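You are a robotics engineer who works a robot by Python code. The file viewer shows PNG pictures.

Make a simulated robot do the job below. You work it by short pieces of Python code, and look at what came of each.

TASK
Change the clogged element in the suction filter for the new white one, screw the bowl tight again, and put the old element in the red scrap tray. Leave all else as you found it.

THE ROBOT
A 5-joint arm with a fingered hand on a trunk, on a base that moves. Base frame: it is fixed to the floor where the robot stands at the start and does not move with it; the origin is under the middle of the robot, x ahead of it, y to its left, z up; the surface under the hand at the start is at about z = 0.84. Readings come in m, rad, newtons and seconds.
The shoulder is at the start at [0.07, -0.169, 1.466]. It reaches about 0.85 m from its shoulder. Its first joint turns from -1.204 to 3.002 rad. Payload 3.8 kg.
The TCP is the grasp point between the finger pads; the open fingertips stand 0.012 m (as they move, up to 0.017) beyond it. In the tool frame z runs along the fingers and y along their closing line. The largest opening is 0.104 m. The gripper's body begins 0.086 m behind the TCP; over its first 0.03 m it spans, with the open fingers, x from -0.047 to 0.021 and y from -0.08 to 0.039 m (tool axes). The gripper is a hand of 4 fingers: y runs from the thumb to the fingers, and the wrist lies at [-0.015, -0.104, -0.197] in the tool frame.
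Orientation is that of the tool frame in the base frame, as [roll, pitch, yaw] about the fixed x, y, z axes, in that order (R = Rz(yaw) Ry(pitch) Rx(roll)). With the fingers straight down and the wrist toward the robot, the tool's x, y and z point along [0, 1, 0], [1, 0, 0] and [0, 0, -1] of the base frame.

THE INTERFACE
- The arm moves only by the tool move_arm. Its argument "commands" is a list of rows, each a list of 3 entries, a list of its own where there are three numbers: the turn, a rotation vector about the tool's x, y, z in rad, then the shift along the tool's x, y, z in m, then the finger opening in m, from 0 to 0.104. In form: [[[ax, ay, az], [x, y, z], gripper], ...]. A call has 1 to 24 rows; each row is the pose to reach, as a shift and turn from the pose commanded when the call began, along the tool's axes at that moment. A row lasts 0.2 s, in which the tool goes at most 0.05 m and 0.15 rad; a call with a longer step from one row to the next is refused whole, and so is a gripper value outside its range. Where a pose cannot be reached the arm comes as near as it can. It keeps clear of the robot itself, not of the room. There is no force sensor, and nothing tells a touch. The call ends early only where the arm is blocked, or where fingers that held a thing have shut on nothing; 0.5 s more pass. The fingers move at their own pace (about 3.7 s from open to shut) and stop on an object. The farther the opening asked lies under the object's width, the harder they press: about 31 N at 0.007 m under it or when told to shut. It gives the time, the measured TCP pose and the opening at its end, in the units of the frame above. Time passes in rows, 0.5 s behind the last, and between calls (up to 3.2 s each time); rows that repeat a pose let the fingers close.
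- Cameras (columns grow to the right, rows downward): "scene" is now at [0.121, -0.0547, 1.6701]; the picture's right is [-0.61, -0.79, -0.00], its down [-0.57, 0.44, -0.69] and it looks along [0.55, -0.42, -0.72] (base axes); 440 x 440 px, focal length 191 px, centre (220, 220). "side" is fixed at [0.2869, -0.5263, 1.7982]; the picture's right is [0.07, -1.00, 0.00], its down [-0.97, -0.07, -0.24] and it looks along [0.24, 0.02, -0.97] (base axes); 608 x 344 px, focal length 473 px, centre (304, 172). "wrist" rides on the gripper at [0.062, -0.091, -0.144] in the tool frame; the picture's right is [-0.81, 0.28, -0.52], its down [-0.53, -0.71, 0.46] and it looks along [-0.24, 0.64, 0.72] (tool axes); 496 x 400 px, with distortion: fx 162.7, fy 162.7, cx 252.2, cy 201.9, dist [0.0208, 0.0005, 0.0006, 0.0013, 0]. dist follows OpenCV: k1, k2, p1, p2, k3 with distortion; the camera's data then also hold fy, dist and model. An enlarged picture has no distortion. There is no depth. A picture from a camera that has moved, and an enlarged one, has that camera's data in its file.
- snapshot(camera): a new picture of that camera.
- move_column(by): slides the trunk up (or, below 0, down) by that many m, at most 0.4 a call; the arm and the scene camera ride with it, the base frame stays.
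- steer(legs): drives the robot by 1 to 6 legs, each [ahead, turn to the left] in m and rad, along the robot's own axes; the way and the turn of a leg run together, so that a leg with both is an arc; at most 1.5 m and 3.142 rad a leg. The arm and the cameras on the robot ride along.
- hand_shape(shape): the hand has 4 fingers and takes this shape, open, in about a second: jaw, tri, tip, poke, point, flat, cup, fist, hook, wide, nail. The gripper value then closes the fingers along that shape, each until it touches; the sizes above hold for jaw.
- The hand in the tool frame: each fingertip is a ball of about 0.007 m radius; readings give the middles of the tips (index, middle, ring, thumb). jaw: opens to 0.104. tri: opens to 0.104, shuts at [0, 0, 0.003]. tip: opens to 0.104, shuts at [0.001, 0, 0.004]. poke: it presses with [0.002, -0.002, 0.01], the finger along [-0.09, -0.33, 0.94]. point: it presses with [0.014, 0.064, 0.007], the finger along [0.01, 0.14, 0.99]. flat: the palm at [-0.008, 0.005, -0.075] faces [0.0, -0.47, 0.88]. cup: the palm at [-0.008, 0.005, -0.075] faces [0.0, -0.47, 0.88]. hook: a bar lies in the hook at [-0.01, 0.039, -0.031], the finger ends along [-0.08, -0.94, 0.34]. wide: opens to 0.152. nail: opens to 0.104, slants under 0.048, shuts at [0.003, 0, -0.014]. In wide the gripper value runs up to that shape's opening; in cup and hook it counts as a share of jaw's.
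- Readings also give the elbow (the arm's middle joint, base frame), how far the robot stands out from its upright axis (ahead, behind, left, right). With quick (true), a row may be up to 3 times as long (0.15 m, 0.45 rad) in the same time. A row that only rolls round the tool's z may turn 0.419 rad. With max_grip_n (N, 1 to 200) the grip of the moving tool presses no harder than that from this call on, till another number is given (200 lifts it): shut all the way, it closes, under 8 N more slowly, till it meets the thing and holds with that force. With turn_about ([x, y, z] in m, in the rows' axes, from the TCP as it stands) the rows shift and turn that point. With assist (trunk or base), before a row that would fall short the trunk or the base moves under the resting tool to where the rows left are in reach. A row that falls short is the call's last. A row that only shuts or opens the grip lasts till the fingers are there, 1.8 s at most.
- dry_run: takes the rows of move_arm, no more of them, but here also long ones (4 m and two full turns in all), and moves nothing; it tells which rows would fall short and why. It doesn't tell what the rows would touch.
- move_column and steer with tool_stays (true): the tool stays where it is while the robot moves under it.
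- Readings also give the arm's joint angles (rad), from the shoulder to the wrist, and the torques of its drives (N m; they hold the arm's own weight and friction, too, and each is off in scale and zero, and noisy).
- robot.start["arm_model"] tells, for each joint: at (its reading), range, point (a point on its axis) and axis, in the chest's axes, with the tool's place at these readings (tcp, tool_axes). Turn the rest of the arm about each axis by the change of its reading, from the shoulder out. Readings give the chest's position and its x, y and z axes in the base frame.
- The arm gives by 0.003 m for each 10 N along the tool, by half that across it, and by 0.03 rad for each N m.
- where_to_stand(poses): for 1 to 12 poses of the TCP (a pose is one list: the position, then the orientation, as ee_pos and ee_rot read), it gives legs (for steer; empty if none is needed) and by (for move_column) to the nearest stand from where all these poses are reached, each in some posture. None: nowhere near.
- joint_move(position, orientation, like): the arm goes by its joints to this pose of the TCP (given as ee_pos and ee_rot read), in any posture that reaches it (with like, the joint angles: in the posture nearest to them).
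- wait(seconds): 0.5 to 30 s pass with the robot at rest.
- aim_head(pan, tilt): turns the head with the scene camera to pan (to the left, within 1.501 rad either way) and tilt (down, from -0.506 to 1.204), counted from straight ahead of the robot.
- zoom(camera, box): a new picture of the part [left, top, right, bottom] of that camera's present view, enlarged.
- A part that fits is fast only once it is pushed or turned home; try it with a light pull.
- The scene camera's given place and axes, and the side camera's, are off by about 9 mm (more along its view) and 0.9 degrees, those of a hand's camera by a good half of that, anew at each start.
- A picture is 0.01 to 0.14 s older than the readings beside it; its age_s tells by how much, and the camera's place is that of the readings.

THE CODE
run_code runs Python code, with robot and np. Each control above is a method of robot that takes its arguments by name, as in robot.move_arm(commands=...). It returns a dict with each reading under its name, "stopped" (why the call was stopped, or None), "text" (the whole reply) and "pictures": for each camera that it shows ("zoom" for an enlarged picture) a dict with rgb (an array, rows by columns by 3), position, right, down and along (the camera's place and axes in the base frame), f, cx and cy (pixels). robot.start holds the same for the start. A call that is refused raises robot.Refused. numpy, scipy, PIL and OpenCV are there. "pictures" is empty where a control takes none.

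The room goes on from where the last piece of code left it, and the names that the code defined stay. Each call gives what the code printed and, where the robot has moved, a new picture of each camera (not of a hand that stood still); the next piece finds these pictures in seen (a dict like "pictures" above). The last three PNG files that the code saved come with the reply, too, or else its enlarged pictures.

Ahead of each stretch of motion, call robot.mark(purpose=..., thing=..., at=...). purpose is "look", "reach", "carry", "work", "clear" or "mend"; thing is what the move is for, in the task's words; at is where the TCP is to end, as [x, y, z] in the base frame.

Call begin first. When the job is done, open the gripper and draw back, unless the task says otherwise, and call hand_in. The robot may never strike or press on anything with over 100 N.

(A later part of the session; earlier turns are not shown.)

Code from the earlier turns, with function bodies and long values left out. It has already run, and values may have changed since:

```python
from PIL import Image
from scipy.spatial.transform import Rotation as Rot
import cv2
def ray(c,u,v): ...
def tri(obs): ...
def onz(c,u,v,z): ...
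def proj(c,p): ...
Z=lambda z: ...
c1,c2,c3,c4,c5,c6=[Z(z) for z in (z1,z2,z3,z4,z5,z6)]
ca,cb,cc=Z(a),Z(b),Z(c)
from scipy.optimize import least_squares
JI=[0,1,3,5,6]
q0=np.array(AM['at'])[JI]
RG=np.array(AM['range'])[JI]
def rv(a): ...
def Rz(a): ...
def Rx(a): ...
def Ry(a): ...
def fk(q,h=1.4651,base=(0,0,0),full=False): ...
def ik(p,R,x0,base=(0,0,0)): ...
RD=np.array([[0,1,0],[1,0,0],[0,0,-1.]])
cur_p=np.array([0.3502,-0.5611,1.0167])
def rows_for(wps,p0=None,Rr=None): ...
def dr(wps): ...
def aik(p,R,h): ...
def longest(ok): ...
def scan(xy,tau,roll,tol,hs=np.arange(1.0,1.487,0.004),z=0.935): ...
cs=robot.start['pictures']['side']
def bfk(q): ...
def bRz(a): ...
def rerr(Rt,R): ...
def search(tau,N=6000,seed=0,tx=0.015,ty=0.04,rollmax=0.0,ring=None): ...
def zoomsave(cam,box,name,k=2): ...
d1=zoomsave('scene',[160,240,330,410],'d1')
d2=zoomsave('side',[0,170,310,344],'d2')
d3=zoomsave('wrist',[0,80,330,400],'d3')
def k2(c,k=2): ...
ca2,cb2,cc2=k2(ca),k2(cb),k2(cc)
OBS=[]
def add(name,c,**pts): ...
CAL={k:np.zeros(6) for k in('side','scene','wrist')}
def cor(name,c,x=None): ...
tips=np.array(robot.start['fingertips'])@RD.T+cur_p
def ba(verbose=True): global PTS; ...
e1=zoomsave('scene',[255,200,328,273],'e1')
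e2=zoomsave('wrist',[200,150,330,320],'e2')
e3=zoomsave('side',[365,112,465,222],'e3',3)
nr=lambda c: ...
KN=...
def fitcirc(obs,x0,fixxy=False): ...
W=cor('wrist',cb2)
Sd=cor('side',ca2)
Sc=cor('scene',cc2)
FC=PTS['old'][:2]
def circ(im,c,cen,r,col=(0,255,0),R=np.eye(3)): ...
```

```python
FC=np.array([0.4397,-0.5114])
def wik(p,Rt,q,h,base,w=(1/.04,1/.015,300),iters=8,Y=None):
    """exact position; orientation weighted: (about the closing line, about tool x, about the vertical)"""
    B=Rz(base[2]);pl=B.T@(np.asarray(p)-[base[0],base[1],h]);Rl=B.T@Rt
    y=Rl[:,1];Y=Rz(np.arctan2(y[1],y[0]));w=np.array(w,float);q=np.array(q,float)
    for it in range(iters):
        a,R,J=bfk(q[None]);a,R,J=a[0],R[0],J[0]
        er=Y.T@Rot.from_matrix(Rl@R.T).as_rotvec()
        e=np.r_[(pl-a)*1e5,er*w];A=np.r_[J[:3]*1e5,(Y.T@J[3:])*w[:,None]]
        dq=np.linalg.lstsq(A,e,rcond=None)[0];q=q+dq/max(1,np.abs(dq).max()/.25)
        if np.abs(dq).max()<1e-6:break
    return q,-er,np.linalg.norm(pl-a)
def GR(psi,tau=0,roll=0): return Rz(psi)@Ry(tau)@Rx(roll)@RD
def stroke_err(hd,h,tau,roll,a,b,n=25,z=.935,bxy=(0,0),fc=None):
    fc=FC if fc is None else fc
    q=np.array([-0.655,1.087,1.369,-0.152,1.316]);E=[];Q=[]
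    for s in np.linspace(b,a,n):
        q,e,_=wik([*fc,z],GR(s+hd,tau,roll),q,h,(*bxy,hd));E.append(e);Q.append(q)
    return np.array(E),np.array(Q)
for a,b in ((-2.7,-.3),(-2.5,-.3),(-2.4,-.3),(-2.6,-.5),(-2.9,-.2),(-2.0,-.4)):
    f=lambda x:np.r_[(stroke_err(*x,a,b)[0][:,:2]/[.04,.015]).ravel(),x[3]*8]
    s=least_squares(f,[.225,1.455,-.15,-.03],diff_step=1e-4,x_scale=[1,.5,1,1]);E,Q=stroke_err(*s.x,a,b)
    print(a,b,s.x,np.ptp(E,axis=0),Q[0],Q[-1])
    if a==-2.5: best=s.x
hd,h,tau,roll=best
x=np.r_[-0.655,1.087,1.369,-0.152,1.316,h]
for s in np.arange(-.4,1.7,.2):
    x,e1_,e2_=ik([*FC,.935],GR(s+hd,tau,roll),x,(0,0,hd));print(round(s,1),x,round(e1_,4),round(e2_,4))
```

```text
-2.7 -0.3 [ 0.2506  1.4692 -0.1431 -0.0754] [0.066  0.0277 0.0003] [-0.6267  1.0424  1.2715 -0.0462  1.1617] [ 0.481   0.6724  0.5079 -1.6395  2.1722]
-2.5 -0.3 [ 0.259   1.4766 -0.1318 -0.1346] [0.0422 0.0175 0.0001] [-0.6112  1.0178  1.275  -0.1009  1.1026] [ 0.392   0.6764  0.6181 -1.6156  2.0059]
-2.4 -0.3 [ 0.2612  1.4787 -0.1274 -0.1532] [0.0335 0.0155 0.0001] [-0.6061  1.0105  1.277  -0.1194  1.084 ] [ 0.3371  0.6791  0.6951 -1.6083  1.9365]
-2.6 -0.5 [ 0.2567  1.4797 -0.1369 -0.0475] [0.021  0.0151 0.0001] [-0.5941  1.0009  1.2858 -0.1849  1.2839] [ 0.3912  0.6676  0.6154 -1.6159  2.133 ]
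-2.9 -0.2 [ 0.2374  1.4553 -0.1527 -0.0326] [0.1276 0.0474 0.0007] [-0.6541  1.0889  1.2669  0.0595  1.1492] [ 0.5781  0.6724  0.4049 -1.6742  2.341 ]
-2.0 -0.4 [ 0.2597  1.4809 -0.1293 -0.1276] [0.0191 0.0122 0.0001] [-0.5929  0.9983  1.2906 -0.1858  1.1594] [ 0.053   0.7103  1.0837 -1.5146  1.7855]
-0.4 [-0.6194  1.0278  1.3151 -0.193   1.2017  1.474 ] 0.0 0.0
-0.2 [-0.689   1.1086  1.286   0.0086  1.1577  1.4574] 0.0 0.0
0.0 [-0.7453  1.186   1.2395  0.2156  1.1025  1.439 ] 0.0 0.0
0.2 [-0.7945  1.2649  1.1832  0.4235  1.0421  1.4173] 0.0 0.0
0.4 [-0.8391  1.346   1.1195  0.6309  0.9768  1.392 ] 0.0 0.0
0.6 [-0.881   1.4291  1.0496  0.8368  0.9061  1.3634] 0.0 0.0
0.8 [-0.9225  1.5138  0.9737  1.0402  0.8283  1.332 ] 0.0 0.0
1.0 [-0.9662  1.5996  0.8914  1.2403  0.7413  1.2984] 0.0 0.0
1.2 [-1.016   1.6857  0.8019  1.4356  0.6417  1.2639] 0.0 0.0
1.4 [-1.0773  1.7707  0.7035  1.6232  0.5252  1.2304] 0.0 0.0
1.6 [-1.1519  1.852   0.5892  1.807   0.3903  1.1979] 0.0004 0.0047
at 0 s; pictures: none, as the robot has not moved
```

```python
H=1.4651
for hd in (.225,.235,.24,.245,.25,.255,.265):
    f=lambda x:np.r_[(stroke_err(hd,H,x[0],x[1],-2.65,-.4,z=x[2])[0][:,:2]/[.04,.015]).ravel(),x[1]*12,(x[2]-.931)*100]
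    s=least_squares(f,[-.15,-.03,.931],diff_step=1e-4);E,Q=stroke_err(hd,H,s.x[0],s.x[1],-2.65,-.4,z=s.x[2])
    print(hd,s.x,E.min(0),E.max(0))
# dry run of the same joint path as seen from the present heading
hd=.245;q=q0.copy();wp=[]
path=[(.4,1.016),(.2,.99),(0,.968),(-.2,.948),(-.4,.931)]+[(s,.931) for s in np.arange(-.55,-2.7,-.15)]
for s,z in path:
    q,e,_=wik([*FC,z],GR(s+hd,-.14,-.04),q,H,(0,0,hd));wp.append((*fk(q),.09));print(round(s,2),z,q,e)
print(dr(wp))
```

```text
0.225 [-0.15    0.0139  0.9452] [-0.0216 -0.0158 -0.0002] [0.0075 0.0122 0.    ]
0.235 [-0.1478 -0.0131  0.9385] [-0.0208 -0.0138 -0.0001] [0.0077 0.0097 0.    ]
0.24 [-0.1463 -0.025   0.9351] [-0.0207 -0.0131 -0.0001] [0.0095 0.0091 0.    ]
0.245 [-0.1447 -0.036   0.9319] [-0.0207 -0.0124 -0.0001] [0.0114 0.0088 0.    ]
0.25 [-0.143  -0.0462  0.9286] [-0.0207 -0.0118 -0.0001] [0.0137 0.0089 0.    ]
0.255 [-0.1411 -0.0556  0.9254] [-0.0209 -0.0114 -0.0001] [0.0164 0.0094 0.0001]
0.265 [-0.1372 -0.0722  0.919 ] [-0.0214 -0.0106 -0.0001] [0.0234 0.011  0.0001]
0.4 1.016 [-0.8394  1.3697  1.1251  0.6486  1.0053] [-0.0746  0.0004 -0.0004]
0.2 0.99 [-0.7923  1.2829  1.188   0.4436  1.0656] [-0.0747 -0.0047 -0.0004]
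0 0.968 [-0.7412  1.1997  1.2378  0.2495  1.1284] [-0.0652 -0.0106 -0.0003]
-0.2 0.948 [-0.6812  1.1147  1.273   0.063   1.1849] [-0.0507 -0.0164 -0.0003]
-0.4 0.931 [-0.619   1.0377  1.2946 -0.1125  1.2505] [-0.0267 -0.016  -0.0001]
-0.55 0.931 [-0.6146  1.0329  1.3454 -0.2568  1.3669] [-0.0012 -0.0018 -0.    ]
-0.7 0.931 [-0.5942  1.0152  1.3964 -0.4236  1.4497] [0.0002 0.0034 0.    ]
-0.85 0.931 [-0.5582  0.9864  1.434  -0.5866  1.5145] [-0.0001  0.0006 -0.    ]
-1.0 0.931 [-0.5092  0.9505  1.4567 -0.7425  1.5672] [ 0.001  -0.0051  0.    ]
-1.15 0.931 [-0.448   0.9102  1.4638 -0.8938  1.6084] [ 0.0001 -0.0099  0.    ]
-1.3 0.931 [-0.3769  0.869   1.4538 -1.0376  1.643 ] [-0.0029 -0.0119  0.    ]
-1.45 0.931 [-0.3008  0.8305  1.4269 -1.1686  1.6796] [-0.005  -0.0108 -0.    ]
-1.6 0.931 [-0.2231  0.7965  1.385  -1.2846  1.723 ] [-0.0047 -0.0079 -0.    ]
-1.75 0.931 [-0.1443  0.7669  1.329  -1.3863  1.7733] [-0.0028 -0.0044 -0.    ]
-1.9 0.931 [-0.0637  0.7413  1.2586 -1.4748  1.8291] [-0.0009 -0.0014 -0.    ]
-2.05 0.931 [ 0.0199  0.7192  1.1727 -1.5499  1.8888] [0.0002 0.0004 0.    ]
-2.2 0.931 [ 0.108   0.7006  1.0691 -1.6103  1.9518] [ 0.0004  0.0008 -0.    ]
-2.35 0.931 [ 0.2027  0.6855  0.9442 -1.6533  2.0175] [ 0.0002  0.0003 -0.    ]
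-2.5 0.931 [ 0.307   0.6744  0.7928 -1.6736  2.0859] [0.0008 0.001  0.    ]
-2.65 0.931 [ 0.4206  0.6685  0.6154 -1.6639  2.163 ] [0.0096 0.0067 0.    ]
would fall short: row 1 (row 1: the arm can't take that pose from this posture; short by 0.057 m and 0.401 rad; another posture of the arm reaches the last pose; with assist the robot looks for a place from which the rows are in reach)
at 0 s; pictures: scene, wrist, side
```

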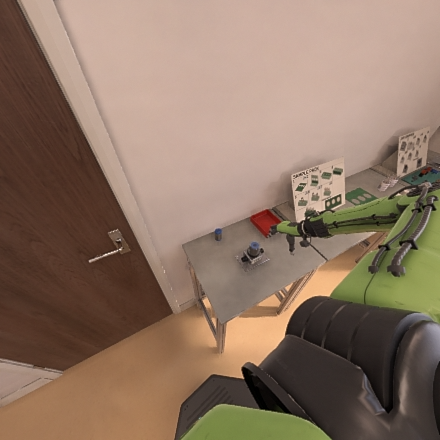

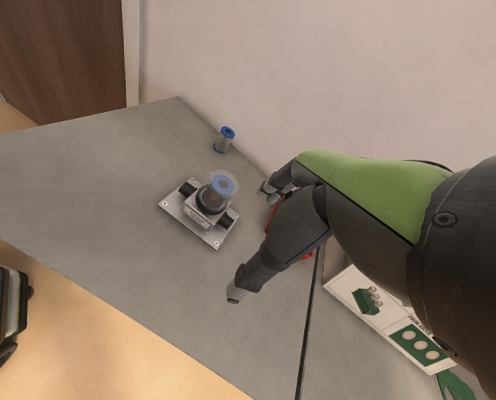

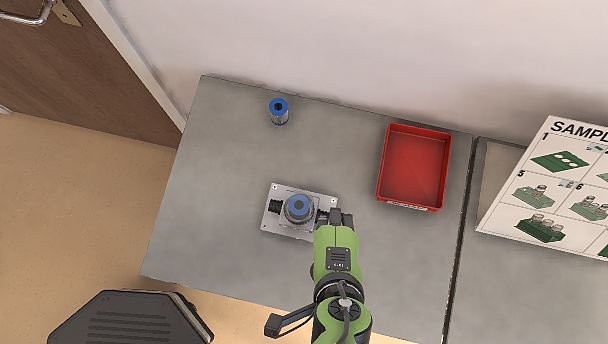

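```python
def hsols(p,R,base):
    B=Rz(base[2]);pl=B.T@(np.asarray(p)-[base[0],base[1],0]);hs=np.arange(0.9,1.6,0.001);out=[]
    for q,e in aik(pl+np.zeros((len(hs),3)),(B.T@R)[None],hs):
        for i in np.where(e[:-1]*e[1:]<0)[0]:
            if ((q[i]>RG[:,0])&(q[i]<RG[:,1])).all(): out.append((round(float(hs[i]),3),q[i].round(2)))
    return out
for n,p in dict(filt=[*FC,.935],new=[.6455,-.4551,.884],tray=[.54,-.73,.888],rest=[.36,-.68,.88]).items():
    print(n)
    for s in np.arange(-1.6,1.7,.2): print('  ',round(s,1),hsols(p,GR(s),(0,0,.245)))
```

```text
filt
   -1.6 [(1.562, array([ 0.06,  0.64,  0.83, -1.04,  1.75]))]
   -1.4 [(1.569, array([-0.  ,  0.64,  0.86, -0.91,  1.63]))]
   -1.2 [(1.581, array([-0.03,  0.64,  0.83, -0.73,  1.49]))]
   -1.0 []
   -0.8 []
   -0.6 [(1.407, array([-1.13,  1.62,  1.58, -0.48,  2.36]))]
   -0.4 [(1.412, array([-1.  ,  1.48,  1.52, -0.32,  2.02]))]
   -0.2 [(1.416, array([-0.93,  1.42,  1.44, -0.13,  1.77]))]
   -0.0 [(1.412, array([-0.93,  1.42,  1.36,  0.07,  1.62]))]
   0.2 [(1.403, array([-0.93,  1.43,  1.28,  0.26,  1.47]))]
   0.4 [(1.388, array([-0.95,  1.48,  1.21,  0.45,  1.36]))]
   0.6 []
   0.8 []
   1.0 [(1.325, array([-1.01,  1.64,  1.  ,  1.  ,  1.02]))]
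   1.2 [(1.303, array([-1.07,  1.72,  0.93,  1.17,  0.9 ]))]
   1.4 [(1.282, array([-1.12,  1.79,  0.85,  1.32,  0.77]))]
   1.6 []
new
   -1.6 []
   -1.4 []
   -1.2 [(1.031, array([ 0.91,  0.83,  1.3 , -1.93,  0.84])), (1.304, array([ 0.52,  0.68,  1.  , -1.34,  1.15]))]
   -1.0 [(0.946, array([ 1.13,  0.84,  1.27, -1.97,  0.55])), (1.388, array([ 0.52,  0.63,  0.72, -0.95,  1.01]))]
   -0.8 []
   -0.6 []
   -0.4 []
   -0.2 [(1.234, array([-1.14,  2.13,  1.2 ,  0.06,  2.52]))]
   -0.0 [(1.199, array([-1.02,  2.07,  1.17,  0.23,  2.27]))]
   0.2 [(1.165, array([-0.94,  2.04,  1.1 ,  0.44,  2.08]))]
   0.4 [(1.122, array([-0.88,  2.05,  0.99,  0.68,  1.93]))]
   0.6 [(0.905, array([-0.79,  2.23,  0.44,  1.4 ,  1.96])), (1.048, array([-0.83,  2.1 ,  0.81,  1.01,  1.83]))]
   0.8 []
   1.0 []
   1.2 []
   1.4 []
   1.6 []
tray
   -1.6 []
   -1.4 []
   -1.2 [(1.028, array([ 1.36,  1.18,  0.38, -1.25,  0.33]))]
   -1.0 [(1.006, array([ 1.54,  1.2 ,  0.3 , -1.22,  0.05]))]
   -0.8 []
   -0.6 []
   -0.4 []
   -0.2 []
   -0.0 []
   0.2 []
   0.4 []
   0.6 []
   0.8 []
   1.0 []
   1.2 []
   1.4 []
   1.6 []
rest
   -1.6 []
   -1.4 []
   -1.2 []
   -1.0 []
   -0.8 [(1.347, array([-1.13,  1.43,  1.08, -0.06,  2.35]))]
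   -0.6 [(1.35, array([-0.99,  1.34,  0.97,  0.12,  2.05]))]
   -0.4 [(1.343, array([-0.93,  1.31,  0.87,  0.32,  1.83]))]
   -0.2 [(1.326, array([-0.9 ,  1.31,  0.76,  0.54,  1.67]))]
   -0.0 [(1.298, array([-0.91,  1.35,  0.66,  0.76,  1.54]))]
   0.2 [(1.26, array([-0.92,  1.4 ,  0.55,  1.  ,  1.43]))]
   0.4 [(1.205, array([-0.98,  1.47,  0.4 ,  1.27,  1.34]))]
   0.6 []
   0.8 []
   1.0 []
   1.2 []
   1.4 []
   1.6 []
at 0 s; pictures: none, as the robot has not moved
```

```python
robot.mark(purpose='reach',thing='filter bowl',at=[float(FC[0]),float(FC[1]),0.932])
r=robot.steer(legs=[[0,0.245]]);print(r['text'])
r=robot.hand_shape(shape='tri');print(r['text'])
```

```text
time: 1.6
ee_pos: [0.4786, -0.4571, 1.0179]
ee_rot: [3.141, 0.001, 1.822]
width: 0.1037
shape: jaw
fingertips: [[0.0055, 0.0581, 0.0028], [-0.011, 0.0585, 0.0038], [-0.0279, 0.0593, -0.0003], [0.0001, -0.0587, 0.0024]]
joint angles: [-0.925, 1.545, 0.0, 1.435, 0.0, 0.136, 1.545]
joint torques: [4.51, 9.63, 0.15, -0.8, -0.04, 0.19, -0.02]
elbow: [0.2044, -0.4721, 1.434]
trunk travel left (down, up): [-0.918, 0.022]
robot x, y, heading: [0.0032, -0.005, 0.25]
stands out: [0.426, 0.272, 0.309, 0.617]
chest position: [0.0006, 0.0004, 1.4651]
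chest axes: [[0.9689, 0.2476, -0.0002], [-0.2476, 0.9689, 0.0003], [0.0002, -0.0002, 1.0]]
head pan, tilt: [-0.654, 0.803]
time: 2.5
ee_pos: [0.4785, -0.4574, 1.0179]
ee_rot: [3.141, 0.001, 1.822]
width: 0.1023
shape: tri
fingertips: [[0.0079, 0.0576, 0.0027], [-0.0088, 0.0591, 0.0047], [-0.0247, -0.0066, -0.0515], [-0.0005, -0.0598, 0.0018]]
joint angles: [-0.925, 1.543, 0.0, 1.435, 0.0, 0.136, 1.545]
joint torques: [4.04, 9.81, 0.29, -0.91, -0.04, 0.1, 0.08]
elbow: [0.2044, -0.4721, 1.434]
trunk travel left (down, up): [-0.918, 0.022]
robot x, y, heading: [0.0033, -0.005, 0.25]
stands out: [0.426, 0.272, 0.309, 0.617]
chest position: [0.0004, 0.0002, 1.4651]
chest axes: [[0.9689, 0.2474, 0.0001], [-0.2474, 0.9689, 0.0004], [0.0, -0.0004, 1.0]]
head pan, tilt: [-0.654, 0.803]
at 2 s; pictures: scene, wrist, side
```

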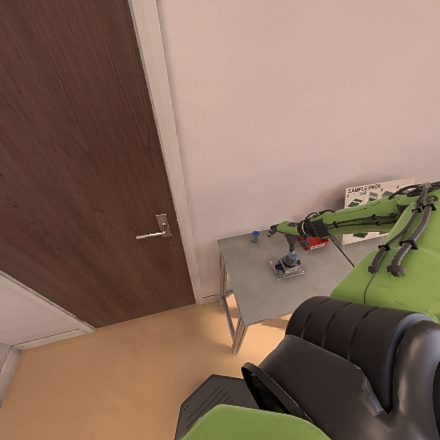

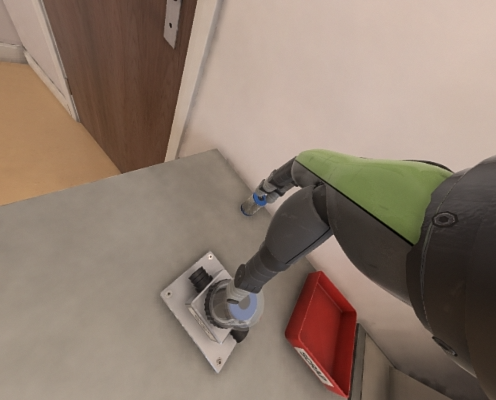

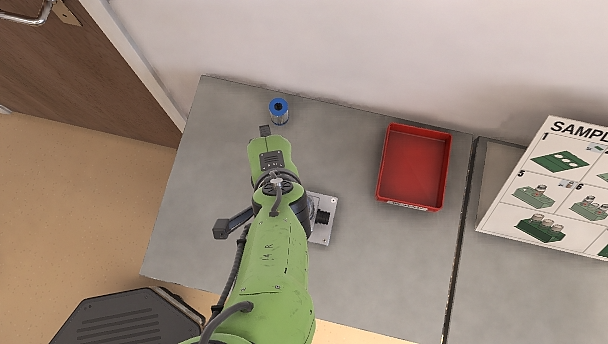

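```python
BASE=(0.0003,0.0001,0.2501)
SZ={'wrist':(496,400),'scene':(440,440),'side':(608,344)}
def zoomat(cam,p,mag=6,k=1,name=None):
    c=robot.snapshot(camera=cam)['pictures'][cam];u,v=proj(cor(cam,c),p);w,h=SZ[cam];a,b=w/mag/2,h/mag/2
    if not(0<u<w and 0<v<h): return None
    u=np.clip(u,a,w-a);v=np.clip(v,b,h-b)
    z=dict(Z(robot.zoom(camera=cam,box=[int(round(t)) for t in(u-a,v-b,u+a,v+b)])))
    if k!=1: z=k2(z,k);z['rgb']=cv2.resize(z['rgb'],None,fx=k,fy=k,interpolation=cv2.INTER_CUBIC)
    if name: Image.fromarray(z['rgb']).save(name+'.png')
    return z
def screws(cams=('wrist','scene')):
    out=[];rowsim=[]
    for cam in cams:
        ims=[]
        for n in 'ABCD':
            z=zoomat(cam,PTS[n],5.8)
            if z is None: ims.append(np.zeros((200,200,3),np.uint8));continue
            c=cor(cam,z);u,v=proj(c,PTS[n]);sc=z['f']/((PTS[n]-c['position'])@c['along'])*0.001
            g=z['rgb'].astype(float).mean(2);d=cv2.GaussianBlur(g,(0,0),2.6*sc)-cv2.GaussianBlur(g,(0,0),.9*sc)
            d=d+0.3*cv2.GaussianBlur(g,(0,0),2.6*sc)
            yy,xx=np.mgrid[:g.shape[0],:g.shape[1]];dd=np.where(np.hypot(xx-u,yy-v)<5*sc,d,-1e3);j,i=np.unravel_index(dd.argmax(),d.shape)
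            out.append((cam,nr(z),n,i+.5,j+.5))
            s=200/(24*sc);M=np.array([[s,0,100-s*(u-.5)],[0,s,100-s*(v-.5)]]);im=cv2.warpAffine(z['rgb'],M,(200,200),flags=cv2.INTER_CUBIC)
            cv2.circle(im,(100,100),2,(255,0,0),-1);cv2.circle(im,tuple(np.round(M@[i,j,1]).astype(int).tolist()),2,(0,255,0),-1);cv2.putText(im,f'{len(out)-1}{n}',(5,20),0,.7,(255,255,0),2);ims.append(im)
        rowsim.append(np.hstack(ims))
    Image.fromarray(np.vstack(rowsim)).save('screws.png');return out
so=screws()
f1=zoomat('wrist',[*FC,.92],4,2,'f1');f2=zoomat('wrist',PTS['new'],6,2,'f2');print(proj(cor('wrist',f2),PTS['new']))
```

```text
[496.6325 392.8696]
at 2 s; pictures: screws.png, f1.png, f2.png
```

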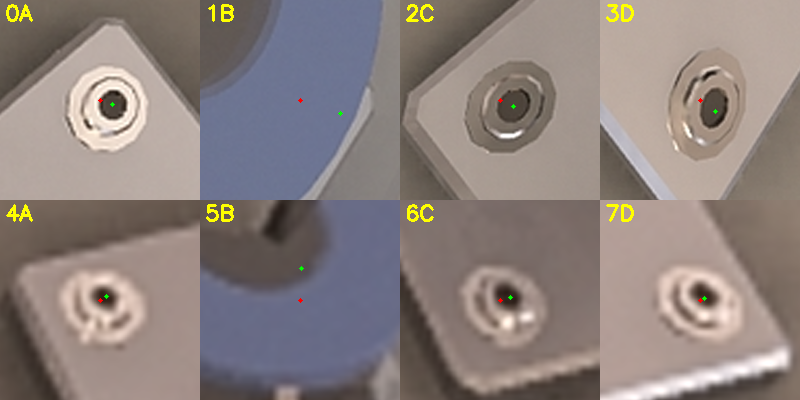

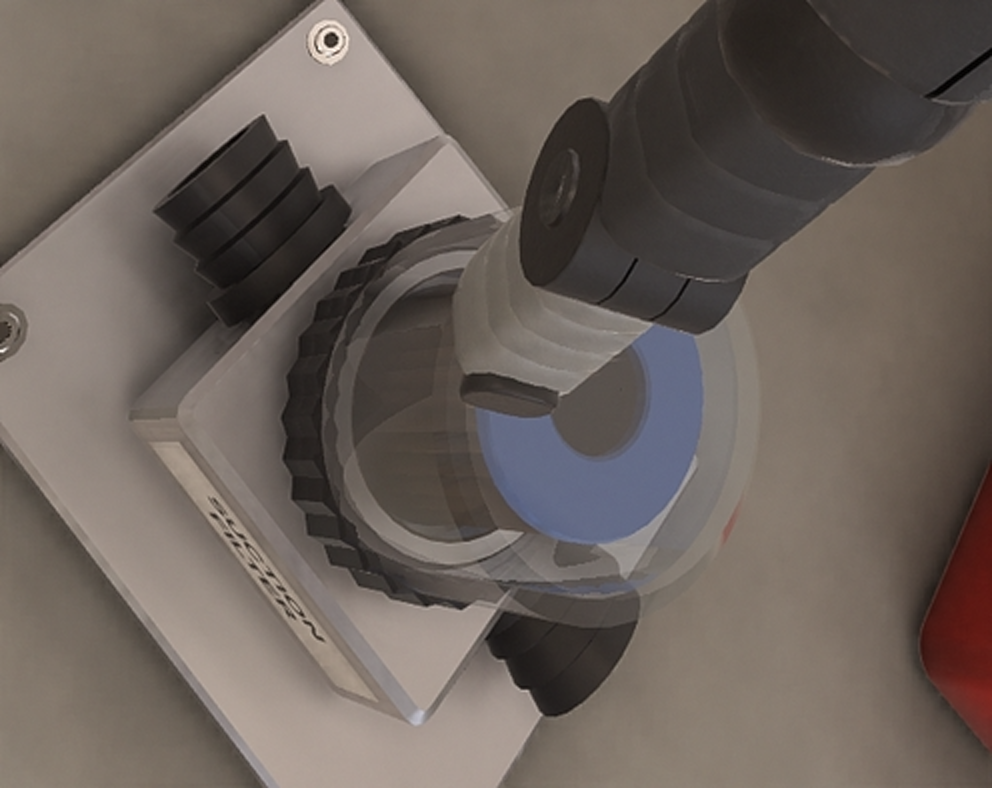

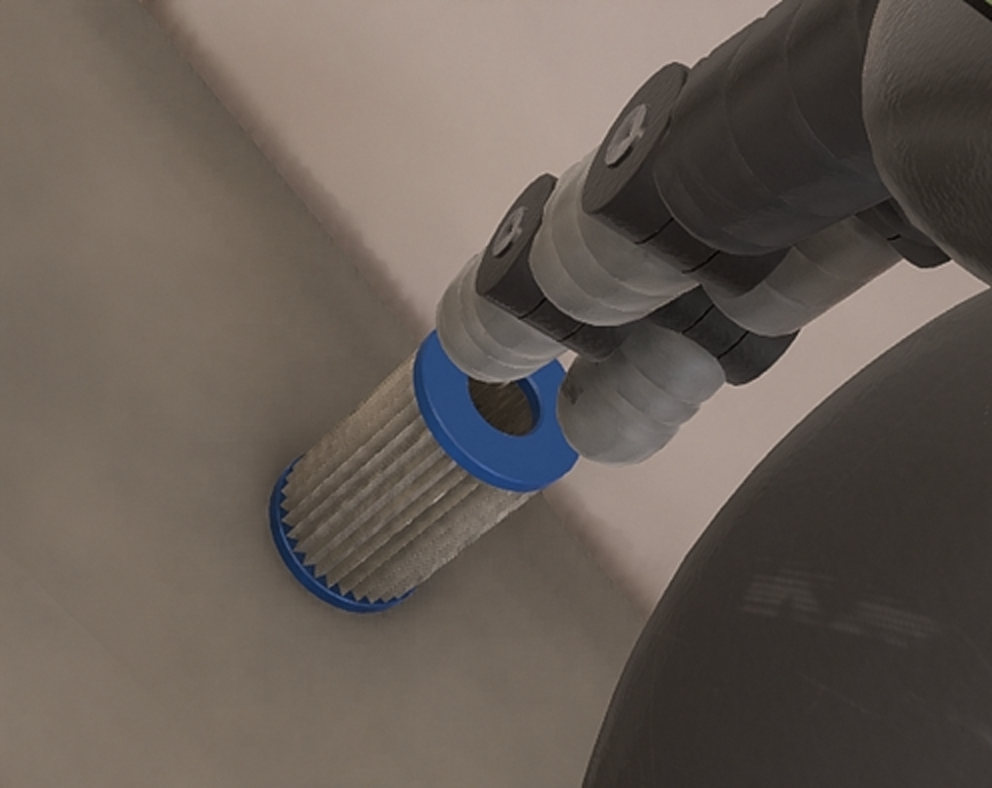

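```python
OBS+=[so[i] for i in (0,2,3,4,6,7)];add('wrist',f2,new=(504,402));ba()
cur_q=q0.copy();cur_p,cur_R=fk(cur_q,H,BASE);print(cur_p)
g1=zoomat('scene',cur_p+[0,0,.03],6,3)
im=g1['rgb'].copy();c=cor('scene',g1)
for t in r['fingertips']:
    u,v=proj(c,cur_p+cur_R@t+[0,0,.001]);cv2.circle(im,(int(u),int(v)),3,(255,0,0),-1)
for y in np.arange(-.02,.05,.01):
    for z in np.arange(-.06,0.001,.01):
        u,v=proj(c,cur_p+cur_R@[-.027,y,z]+[0,0,.001]);cv2.circle(im,(int(u),int(v)),1,(0,255,255) if abs(z+.03)>1e-4 else (255,255,0),-1)
Image.fromarray(im[400:900,400:950]).resize((1100,1000),Image.BICUBIC).save('g1.png')
```

```text
chi2 20.82755122097377 47
{'side': array([ 0.0015, -0.0043,  0.0079,  0.0054,  0.0063,  0.0111]), 'scene': array([ 0.0009, -0.0023,  0.0064, -0.0022,  0.0094,  0.0052]), 'wrist': array([-0.0015,  0.0017,  0.0042,  0.0031,  0.0046,  0.0031])}
A [ 0.4911 -0.4588  0.8534] [0.0016 0.0012 0.0023]
B [ 0.4707 -0.5788  0.8533] [0.0017 0.0015 0.0023]
BL [ 0.7327 -0.2795  0.84  ] [0.003  0.0019 0.0029]
C [ 0.4104 -0.445   0.8534] [0.0014 0.0011 0.0023]
D [ 0.39   -0.5651  0.8534] [0.0014 0.0014 0.0023]
FL [ 0.3023 -0.2061  0.84  ] [0.0016 0.0016 0.0029]
new [ 0.6453 -0.4571  0.903 ] [0.0023 0.0013 0.0025]
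old [ 0.4398 -0.512   0.9535] [0.0015 0.0012 0.0021]
[]
[ 0.4785 -0.4569  1.0167]
at 2 s; pictures: g1.png
```

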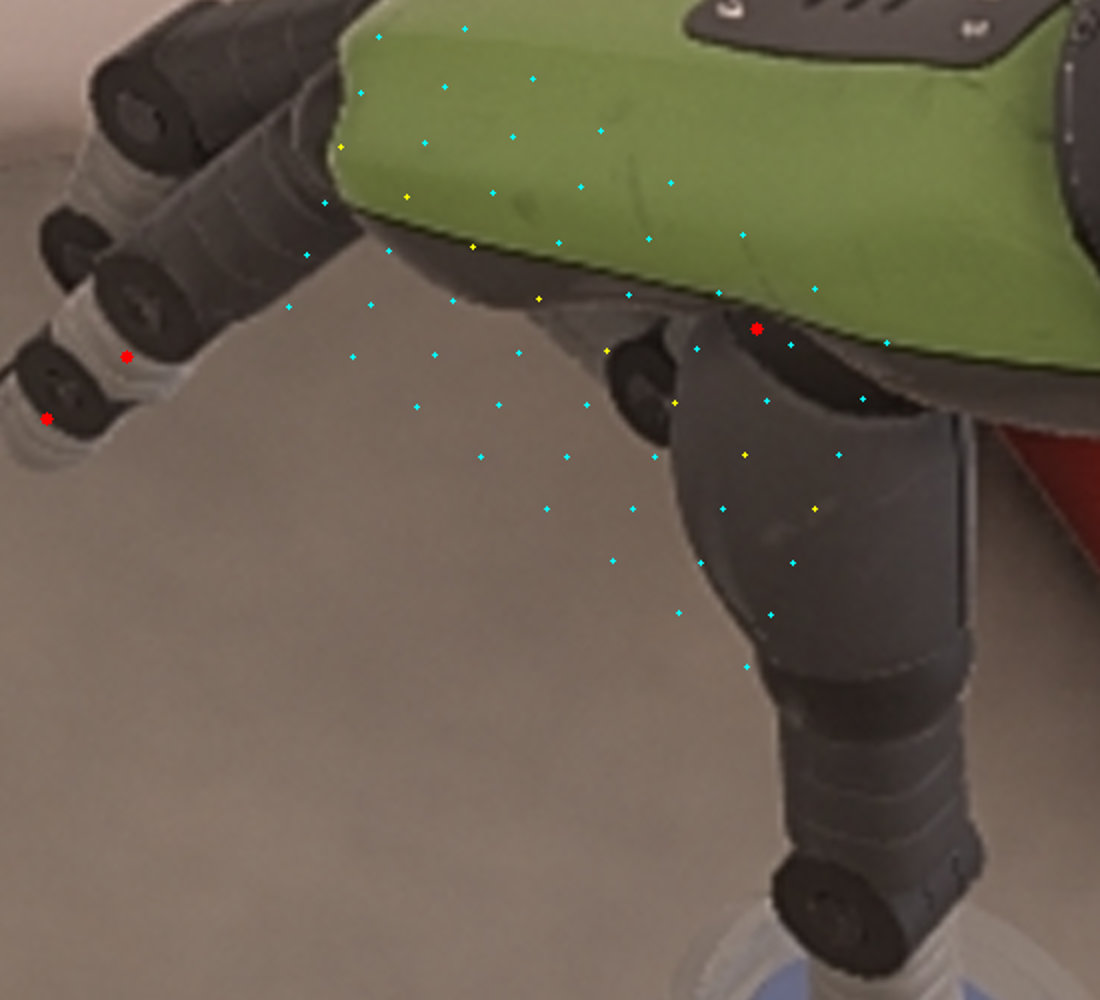

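```python
FC=np.mean([PTS[k][:2] for k in 'ABCD'],0);print(FC)
for h in (1.4651,1.47,1.475,1.48,1.485):
    f=lambda x:np.r_[(stroke_err(BASE[2],h,x[0],x[1],-2.65,-.45,z=.939,bxy=BASE[:2])[0][:,:2]/[.04,.015]).ravel(),x[1]*15]
    s=least_squares(f,[-.15,-.03],diff_step=1e-4);E,Q=stroke_err(BASE[2],h,s.x[0],s.x[1],-2.65,-.45,z=.939,bxy=BASE[:2])
    print(h,s.x,E.min(0),E.max(0))
```

```text
[ 0.4406 -0.5119]
1.4651 [-0.1502 -0.0814] [-0.0112 -0.0133 -0.    ] [0.0168 0.0217 0.0001]
1.47 [-0.1491 -0.0315] [-0.0045 -0.0105 -0.    ] [0.0072 0.016  0.    ]
1.475 [-0.1447 -0.023 ] [-0.0135 -0.0096 -0.0001] [0.0092 0.0097 0.    ]
1.48 [-0.1395 -0.0278] [-0.0276 -0.0178 -0.0002] [0.0149 0.0111 0.0001]
1.485 [-0.1337 -0.0373] [-0.0411 -0.0241 -0.0002] [0.0233 0.0148 0.0001]
at 2 s; pictures: none, as the robot has not moved
```

```python
TAU,ROLL=-0.1447,-0.023
def show(r):
    global last;last=r
    q=np.array(r['joint angles'])[JI];Rm=Rot.from_euler('xyz',r['ee_rot']).as_matrix()
    print('t',r['time'],'stop',r['stopped'],'p',r['ee_pos'],'dp',np.array(r['ee_pos'])-cur_p,'drot',Rot.from_matrix(Rm@cur_R.T).as_rotvec(),'w',r['width'])
    print('  dq',q-cur_q,'tq',np.array(r['joint torques'])[JI],'chest',r['chest position'],'tips',r['fingertips'])
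    ex=[l for l in r['text'].split('\n') if l.split(':')[0] not in robot.start]
    if ex: print('  !!',ex)
def steps(W_):
    ps=[(cur_p,cur_R)]+[(p,R) for p,R,g in W_]
    return max(np.linalg.norm(a[0]-b[0]) for a,b in zip(ps,ps[1:])),max(Rot.from_matrix(a[1].T@b[1]).magnitude() for a,b in zip(ps,ps[1:]))
def go(QG,run=True,**kw):
    global cur_q,cur_p,cur_R,cur_g
    W_=[(*fk(q,H,BASE),g) for q,g in QG];st=steps(W_)
    assert len(W_)<=24 and st[0]<.05 and st[1]<.15,(len(W_),st)
    d=dr(W_);print(len(W_),'rows',np.round(st,3),d)
    if not run: return
    assert 'row ' not in d.split('short')[-1][:12] and 'short by' not in d,d
    r=robot.move_arm(commands=rows_for(W_),**kw)
    cur_q=np.array(QG[-1][0]);cur_p,cur_R,cur_g=W_[-1];show(r);return r
def onaxis(psis,zs,q=None,tau=None,roll=None,xy=None,w=(1/.04,1/.015,300),pr=False):
    q=cur_q if q is None else q;out=[];xy=FC if xy is None else xy
    for s,z in zip(psis,np.broadcast_to(zs,np.shape(psis))):
        q,e,_=wik([*xy,z],GR(s+BASE[2],TAU if tau is None else tau,ROLL if roll is None else roll),q,H,BASE,w=w,iters=20);out.append(q)
        if pr: print(round(s,2),round(z,4),q,e)
    return out
def resample(Q,n):
    Q=np.array(Q);ps=[fk(q) for q in Q]
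    s=np.r_[0,np.cumsum([max(np.linalg.norm(a[0]-b[0])/.03,Rot.from_matrix(a[1].T@b[1]).magnitude()/.14)+1e-6 for a,b in zip(ps,ps[1:])])]
    from scipy.interpolate import PchipInterpolator
    return list(PchipInterpolator(s,Q)(np.linspace(0,s[-1],n+1)[1:]))
r=robot.move_column(by=0.01);H=1.4751;cur_p,cur_R=fk(cur_q,H,BASE);show(r)
ps=np.r_[0.0,-.15,-.3,np.linspace(-.45,-2.65,17)];zs=np.r_[.99,.968,.951,np.full(17,.938)]
Q=resample([cur_q]+onaxis(ps,zs),24)
for q in Q[:9]: print(fk(q,H,BASE)[0])
go([(q,g) for q,g in zip(Q,np.r_[np.full(8,.1),np.linspace(.1,.076,16)])],run=False)
```

```text
t 3.3 stop None p [0.477, -0.4572, 1.0259] dp [-0.0015 -0.0003 -0.0008] drot [ 0.0003 -0.0005  0.0011] w 0.1023
  dq [ 0.     -0.0011 -0.0009  0.0011 -0.0011] tq [ 3.94 10.6  -1.13  0.16  0.1 ] chest [-0.0006, -0.0006, 1.4761] tips [[0.0079, 0.0576, 0.0027], [-0.0088, 0.0591, 0.0047], [-0.0248, -0.0073, -0.0553], [-0.0005, -0.0598, 0.0018]]
[ 0.4626 -0.4923  1.0176]
[ 0.448  -0.5132  1.0031]
[ 0.44   -0.5101  0.9874]
[ 0.4406 -0.5118  0.9689]
[ 0.4405 -0.512   0.9542]
[ 0.4412 -0.5102  0.9415]
[ 0.4401 -0.5132  0.9375]
[ 0.4405 -0.5121  0.938 ]
[ 0.4405 -0.512   0.938 ]
24 rows [0.04  0.136] every row is in reach
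at 3 s; pictures: scene, wrist, side
```

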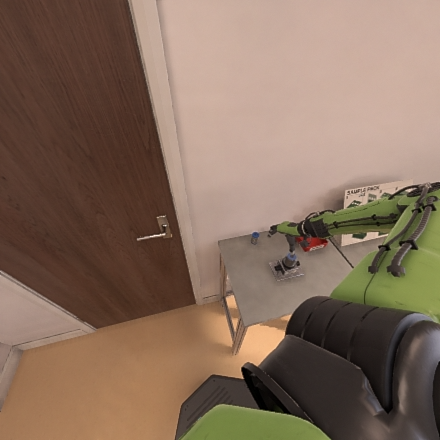

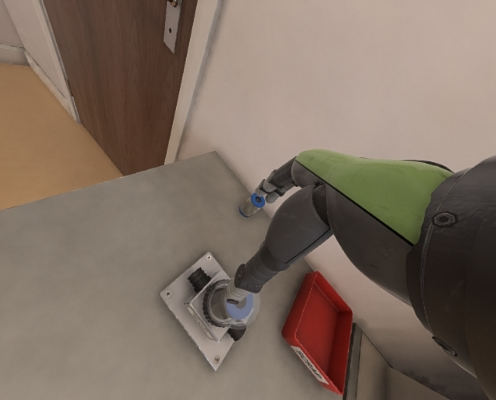

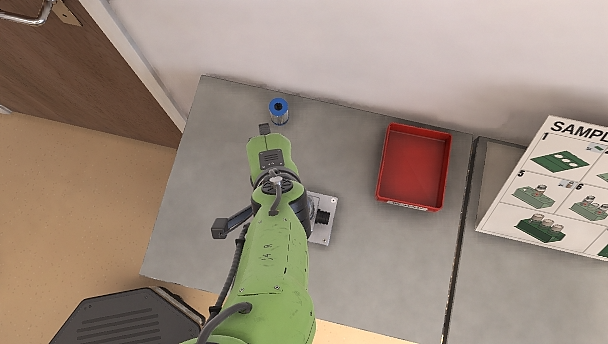

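```python
Q=resample([cur_q]+onaxis([0.0],[.99]),3);Q+=onaxis(np.r_[-.12,-.24,-.36,np.linspace(-.48,-2.65,18)],np.r_[.973,.958,.945,np.full(18,.938)],Q[-1])
r=go([(q,g) for q,g in zip(Q,np.r_[np.full(12,.103),np.full(12,.078)])])
so=screws();f1=zoomat('wrist',[*FC,.93],3,2,'f1');f2=zoomat('scene',[*FC,.95],6,2,'f2')
```

```text
24 rows [0.026 0.129] every row is in reach
Traceback (most recent call last):
  File "code22", line 3, in <module>
    r=go([(q,g) for q,g in zip(Q,np.r_[np.full(12,.103),np.full(12,.078)])])
  File "code21", line 19, in go
    assert 'row ' not in d.split('short')[-1][:12] and 'short by' not in d,d
           ^^^^^^^^^^^^^^^^^^^^^^^^^^^^^^^^^^^^^^^^^^^^^^^^^^^^^^^^^^^^^^^
AssertionError: every row is in reach
at 3 s; pictures: scene, wrist, side
```

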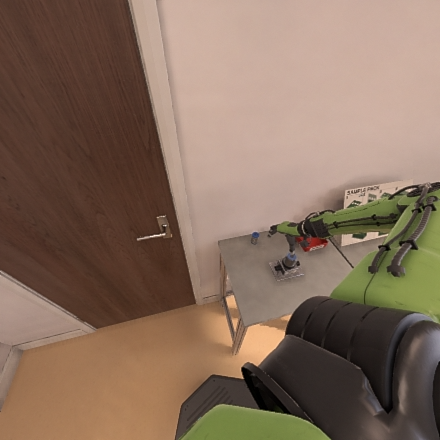

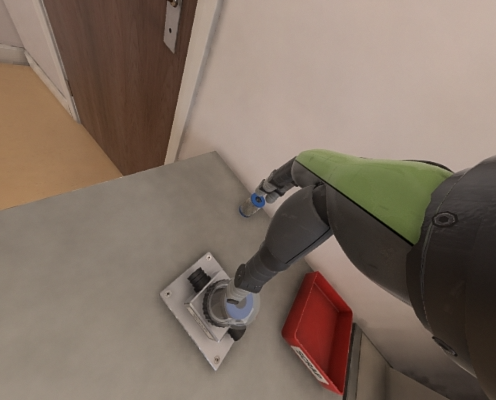

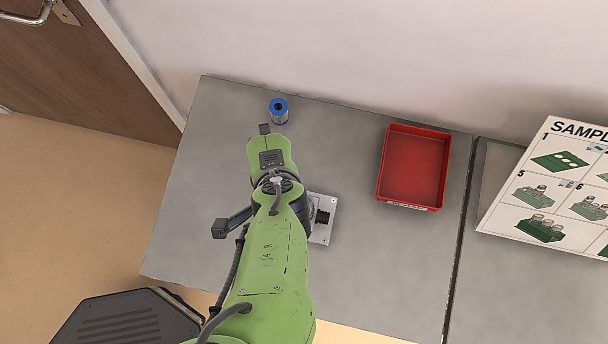

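```python
def go(QG,run=True,**kw):
    global cur_q,cur_p,cur_R,cur_g
    W_=[(*fk(q,H,BASE),g) for q,g in QG];st=steps(W_)
    assert len(W_)<=24 and st[0]<.05 and st[1]<.15,(len(W_),st)
    d=dr(W_);print(len(W_),'rows',np.round(st,3),d)
    if not run: return
    assert d.startswith('every row is in reach'),d
    r=robot.move_arm(commands=rows_for(W_),**kw)
    cur_q=np.array(QG[-1][0]);cur_p,cur_R,cur_g=W_[-1];show(r);return r
r=go([(q,g) for q,g in zip(Q,np.r_[np.full(12,.103),np.full(12,.078)])])
so=screws();f1=zoomat('wrist',[*FC,.93],3,2,'f1');f2=zoomat('scene',[*FC,.95],6,2,'f2')
```

```text
24 rows [0.026 0.129] every row is in reach
t 8.6 stop None p [0.4405, -0.5123, 0.9389] dp [-0.0001 -0.0004  0.0009] drot [ 0.0008 -0.0018 -0.0058] w 0.0786
  dq [ 0.003  -0.0007 -0.0061  0.0042  0.003 ] tq [ 8.26 11.19  3.54 -0.56 -0.04] chest [-0.0002, -0.0004, 1.476] tips [[0.0091, 0.0462, 0.0036], [-0.0091, 0.0464, 0.0046], [-0.0248, -0.0073, -0.0553], [-0.0003, -0.047, 0.0023]]
  !! ["joints allow a turn about the tool's z of: [0.0, -0.175]"]
at 9 s; pictures: scene, wrist, side, screws.png, f1.png, f2.png
```

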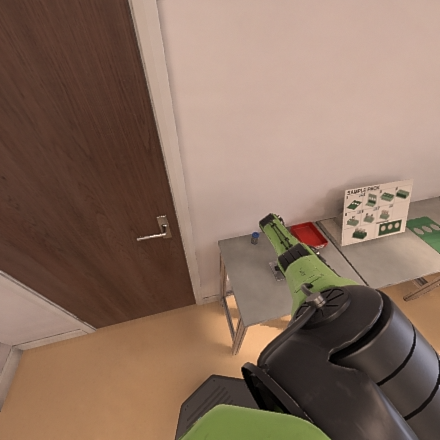

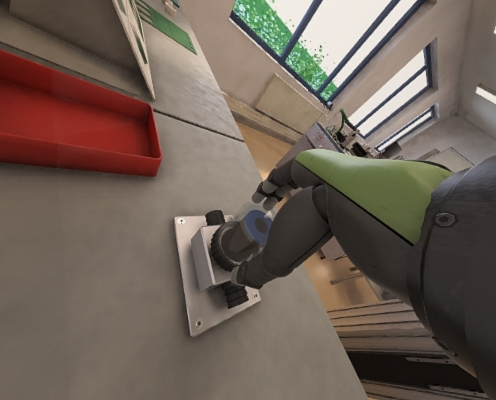

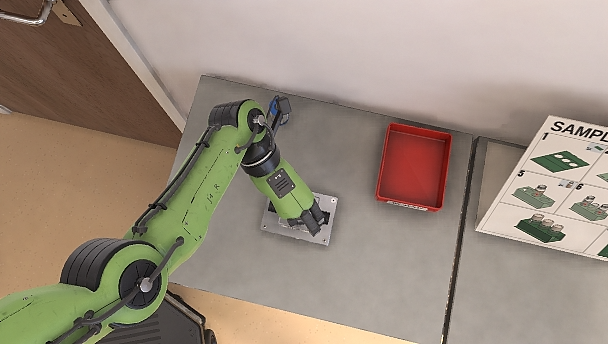

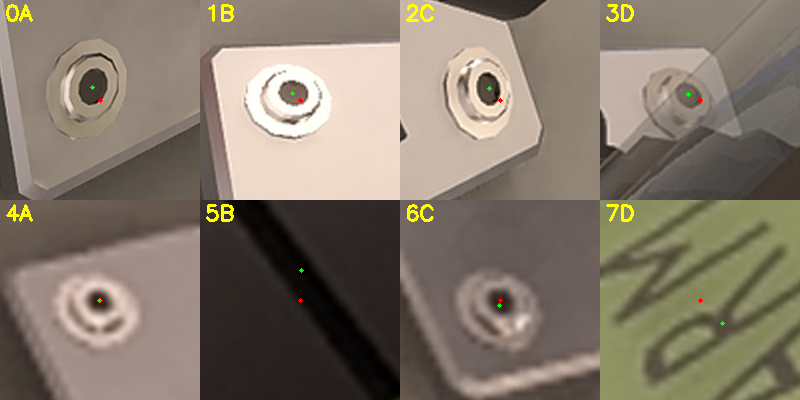

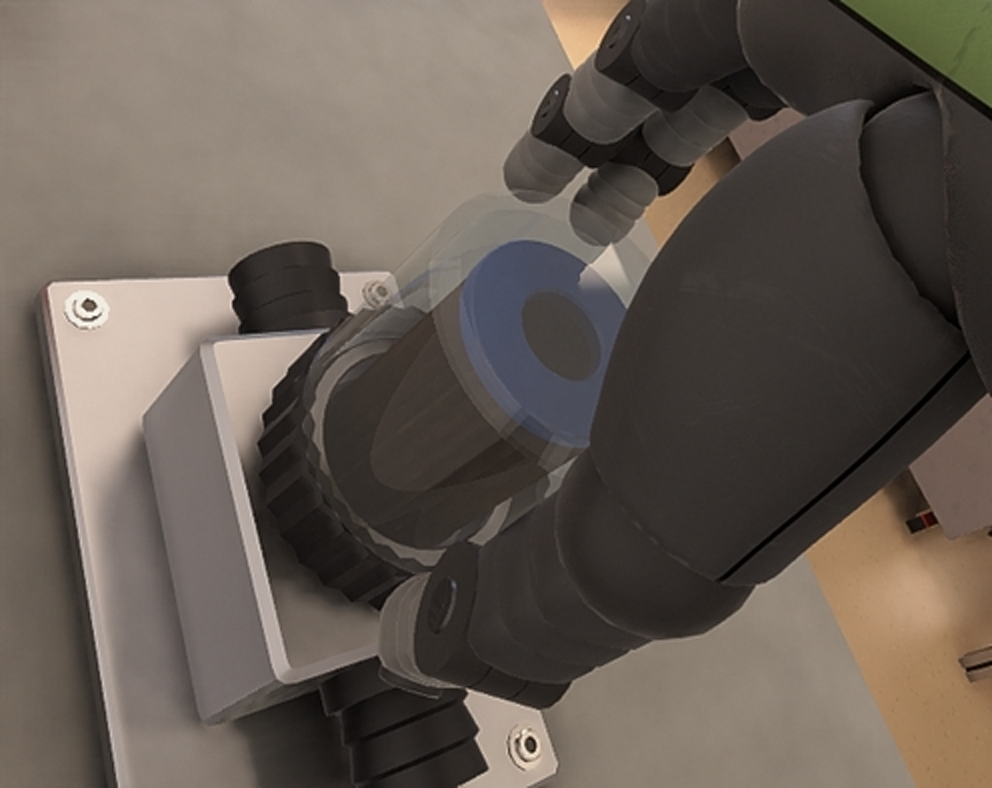

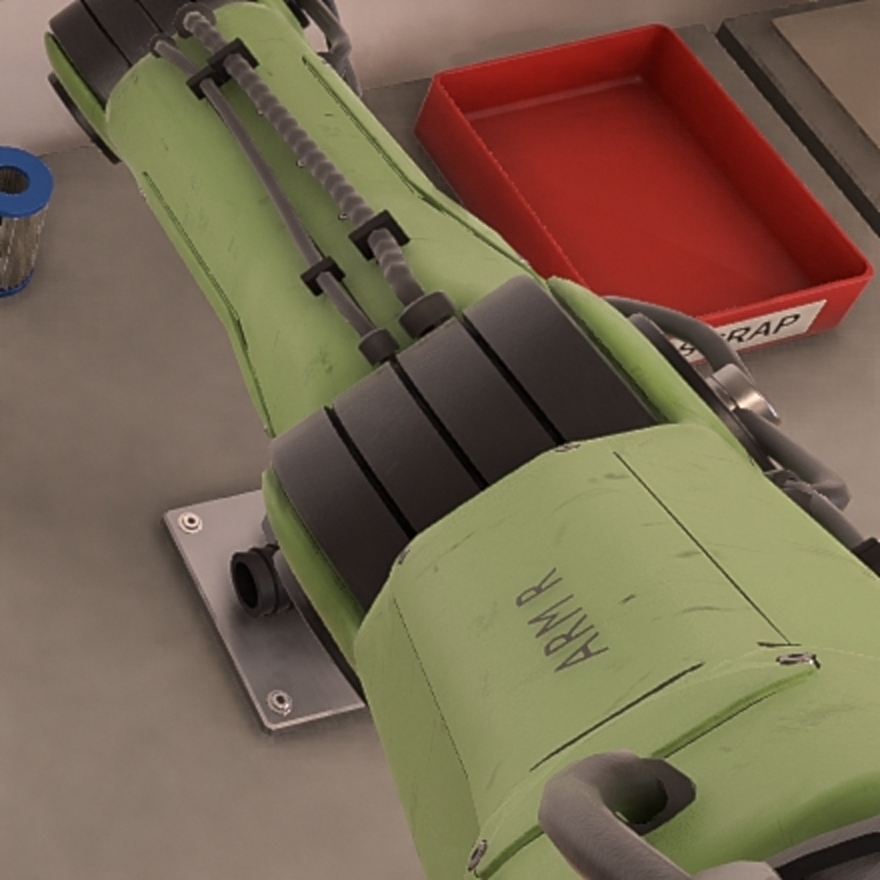

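```python
OBS+=[so[i] for i in (0,1,2,3,4,6)];add('wrist',f1,old=(561,335));ba()
FC=np.mean([PTS[k][:2] for k in 'ABCD'],0);print(FC)
H=1.476;BASE=(0.0,-0.0003,0.2501);cur_p,cur_R=fk(cur_q,H,BASE)
def localfit(obs):
    def res(x):
        r=[]
        for nm,c,k,u,v in obs: r+=list((proj(cor(nm,c,CAL[nm]+x),PTS[k])-[u,v])/c['f']/.001)
        return np.r_[r,x[:3]/.001,x[3:]/.003]
    s=least_squares(res,np.zeros(6),loss='cauchy');return CAL[obs[0][0]]+s.x,s.fun[:-6]
def unwrap(z,c,R=.0295,a0=None,zr=(.885,.92),span=80,xy=None):
    xy=FC if xy is None else xy
    d=c['position'][:2]-xy;a0=round(np.degrees(np.arctan2(d[1],d[0]))/10)*10 if a0 is None else a0
    a=np.radians(a0+np.arange(-span,span,1/6));zz=np.arange(zr[1],zr[0],-1/8000);A,Zz=np.meshgrid(a,zz)
    uv=proj(c,np.stack([xy[0]+R*np.cos(A),xy[1]+R*np.sin(A),Zz],-1))-.5
    im=cv2.remap(z['rgb'],uv[...,0].astype('f4'),uv[...,1].astype('f4'),cv2.INTER_CUBIC);im=(255*np.clip(im/160,0,1)**.7).astype('u1')
    for k in range(-span,span,10): cv2.line(im,((k+span)*6,0),((k+span)*6,10),(255,255,0));cv2.putText(im,str(int(a0+k)),((k+span)*6+2,22),0,.4,(255,255,0))
    for h in np.arange(zr[0],zr[1],.005): y=int(round((zr[1]-h)*8000));im[min(y,len(im)-1),::8]=(0,255,255);cv2.putText(im,f'{h:.3f}',(0,y),0,.4,(0,255,255))
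    return im
UW=[]
def collar(a0=None,keep=3):
    so=screws(('wrist',));x,rs=localfit(so);print('local',x-CAL['wrist'],rs.round(1))
    z=zoomat('wrist',[*FC,.915],4.5,2,'col');c=cor('wrist',z,x);UW.append((z,c,unwrap(z,c,a0=a0)))
    Image.fromarray(np.vstack([u[2] for u in UW[-keep:]])).save('unwrap.png')
collar()
```

```text
chi2 25.986719985586102 61
{'side': array([ 0.0032, -0.0066,  0.0083,  0.0029,  0.0054,  0.0108]), 'scene': array([-0.0004, -0.0022,  0.0069, -0.0021,  0.0112,  0.0047]), 'wrist': array([-0.001 ,  0.0022,  0.0043,  0.0025,  0.0047,  0.0032])}
A [ 0.4911 -0.4596  0.8526] [0.0003 0.0003 0.0011]
B [ 0.4707 -0.5796  0.8526] [0.0005 0.0004 0.0011]
BL [ 0.7324 -0.2803  0.8396] [0.0022 0.0016 0.0025]
C [ 0.4104 -0.4459  0.8526] [0.0003 0.0003 0.0011]
D [ 0.39   -0.5661  0.8526] [0.0004 0.0004 0.0011]
FL [ 0.3023 -0.2067  0.8396] [0.0014 0.0015 0.0025]
new [ 0.6454 -0.458   0.9026] [0.0012 0.0006 0.0018]
old [ 0.4406 -0.513   0.9517] [0.0004 0.0003 0.0011]
[]
[ 0.4406 -0.5128]
local [-0.0001  0.0001 -0.0004  0.0008  0.0003 -0.0003] [-0.2  0.3 -0.   0.5 -0.1 -0.5  1.4 -0.6]
at 9 s; pictures: screws.png, col.png, unwrap.png
```

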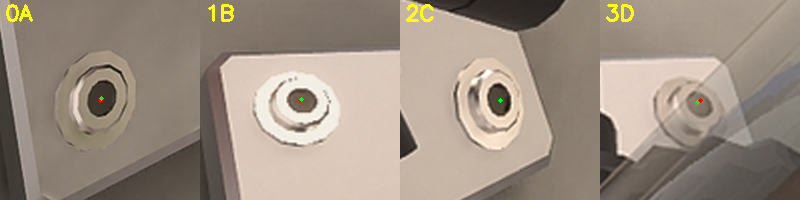

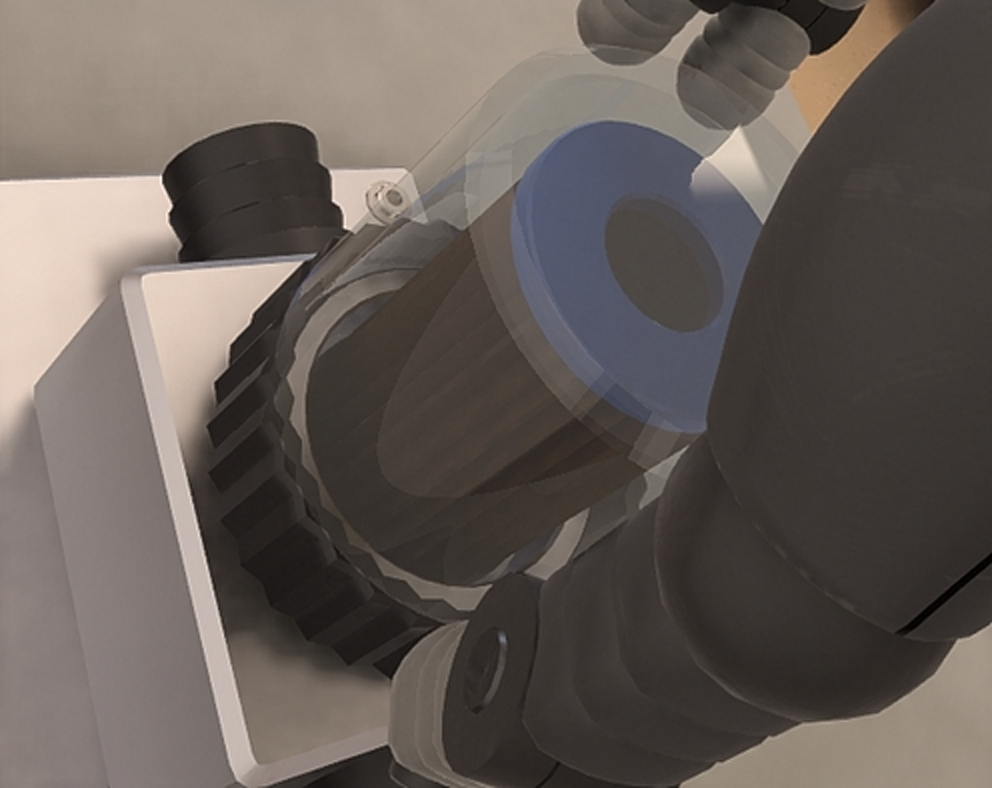

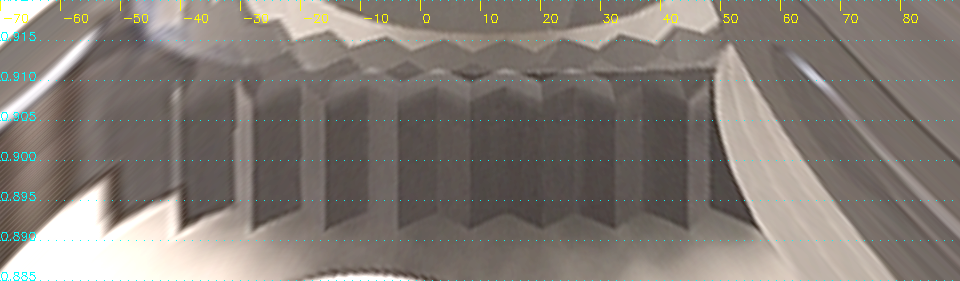

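```python
robot.mark(purpose='work',thing='filter bowl (unscrew)',at=[float(FC[0]),float(FC[1]),0.939])
q=onaxis([-2.65],[.939])[0]
r=go([(q,.072),(q,.044)])
collar()
```

```text
2 rows [0.001 0.001] every row is in reach
t 10.4 stop None p [0.4403, -0.5131, 0.9382] dp [-0.0003 -0.0003 -0.0008] drot [ 0.0038 -0.002   0.0022] w 0.0443
  dq [ 0.007   0.0007 -0.0134  0.0092 -0.004 ] tq [ 8.56 12.59  4.01 -0.2   0.03] chest [-0.0008, -0.0002, 1.4761] tips [[0.009, 0.0317, 0.004], [-0.0086, 0.0308, 0.0033], [-0.0253, -0.006, -0.0628], [0.0006, -0.034, 0.0027]]
  !! ["joints allow a turn about the tool's z of: [0.0, -0.175]"]
local [-0.0001  0.0006  0.0014 -0.0011  0.0013 -0.0012] [-0.4 -0.3 -0.3  0.6  0.4 -0.3  1.3  0.4]
at 10 s; pictures: scene, wrist, side, screws.png, col.png, unwrap.png
```

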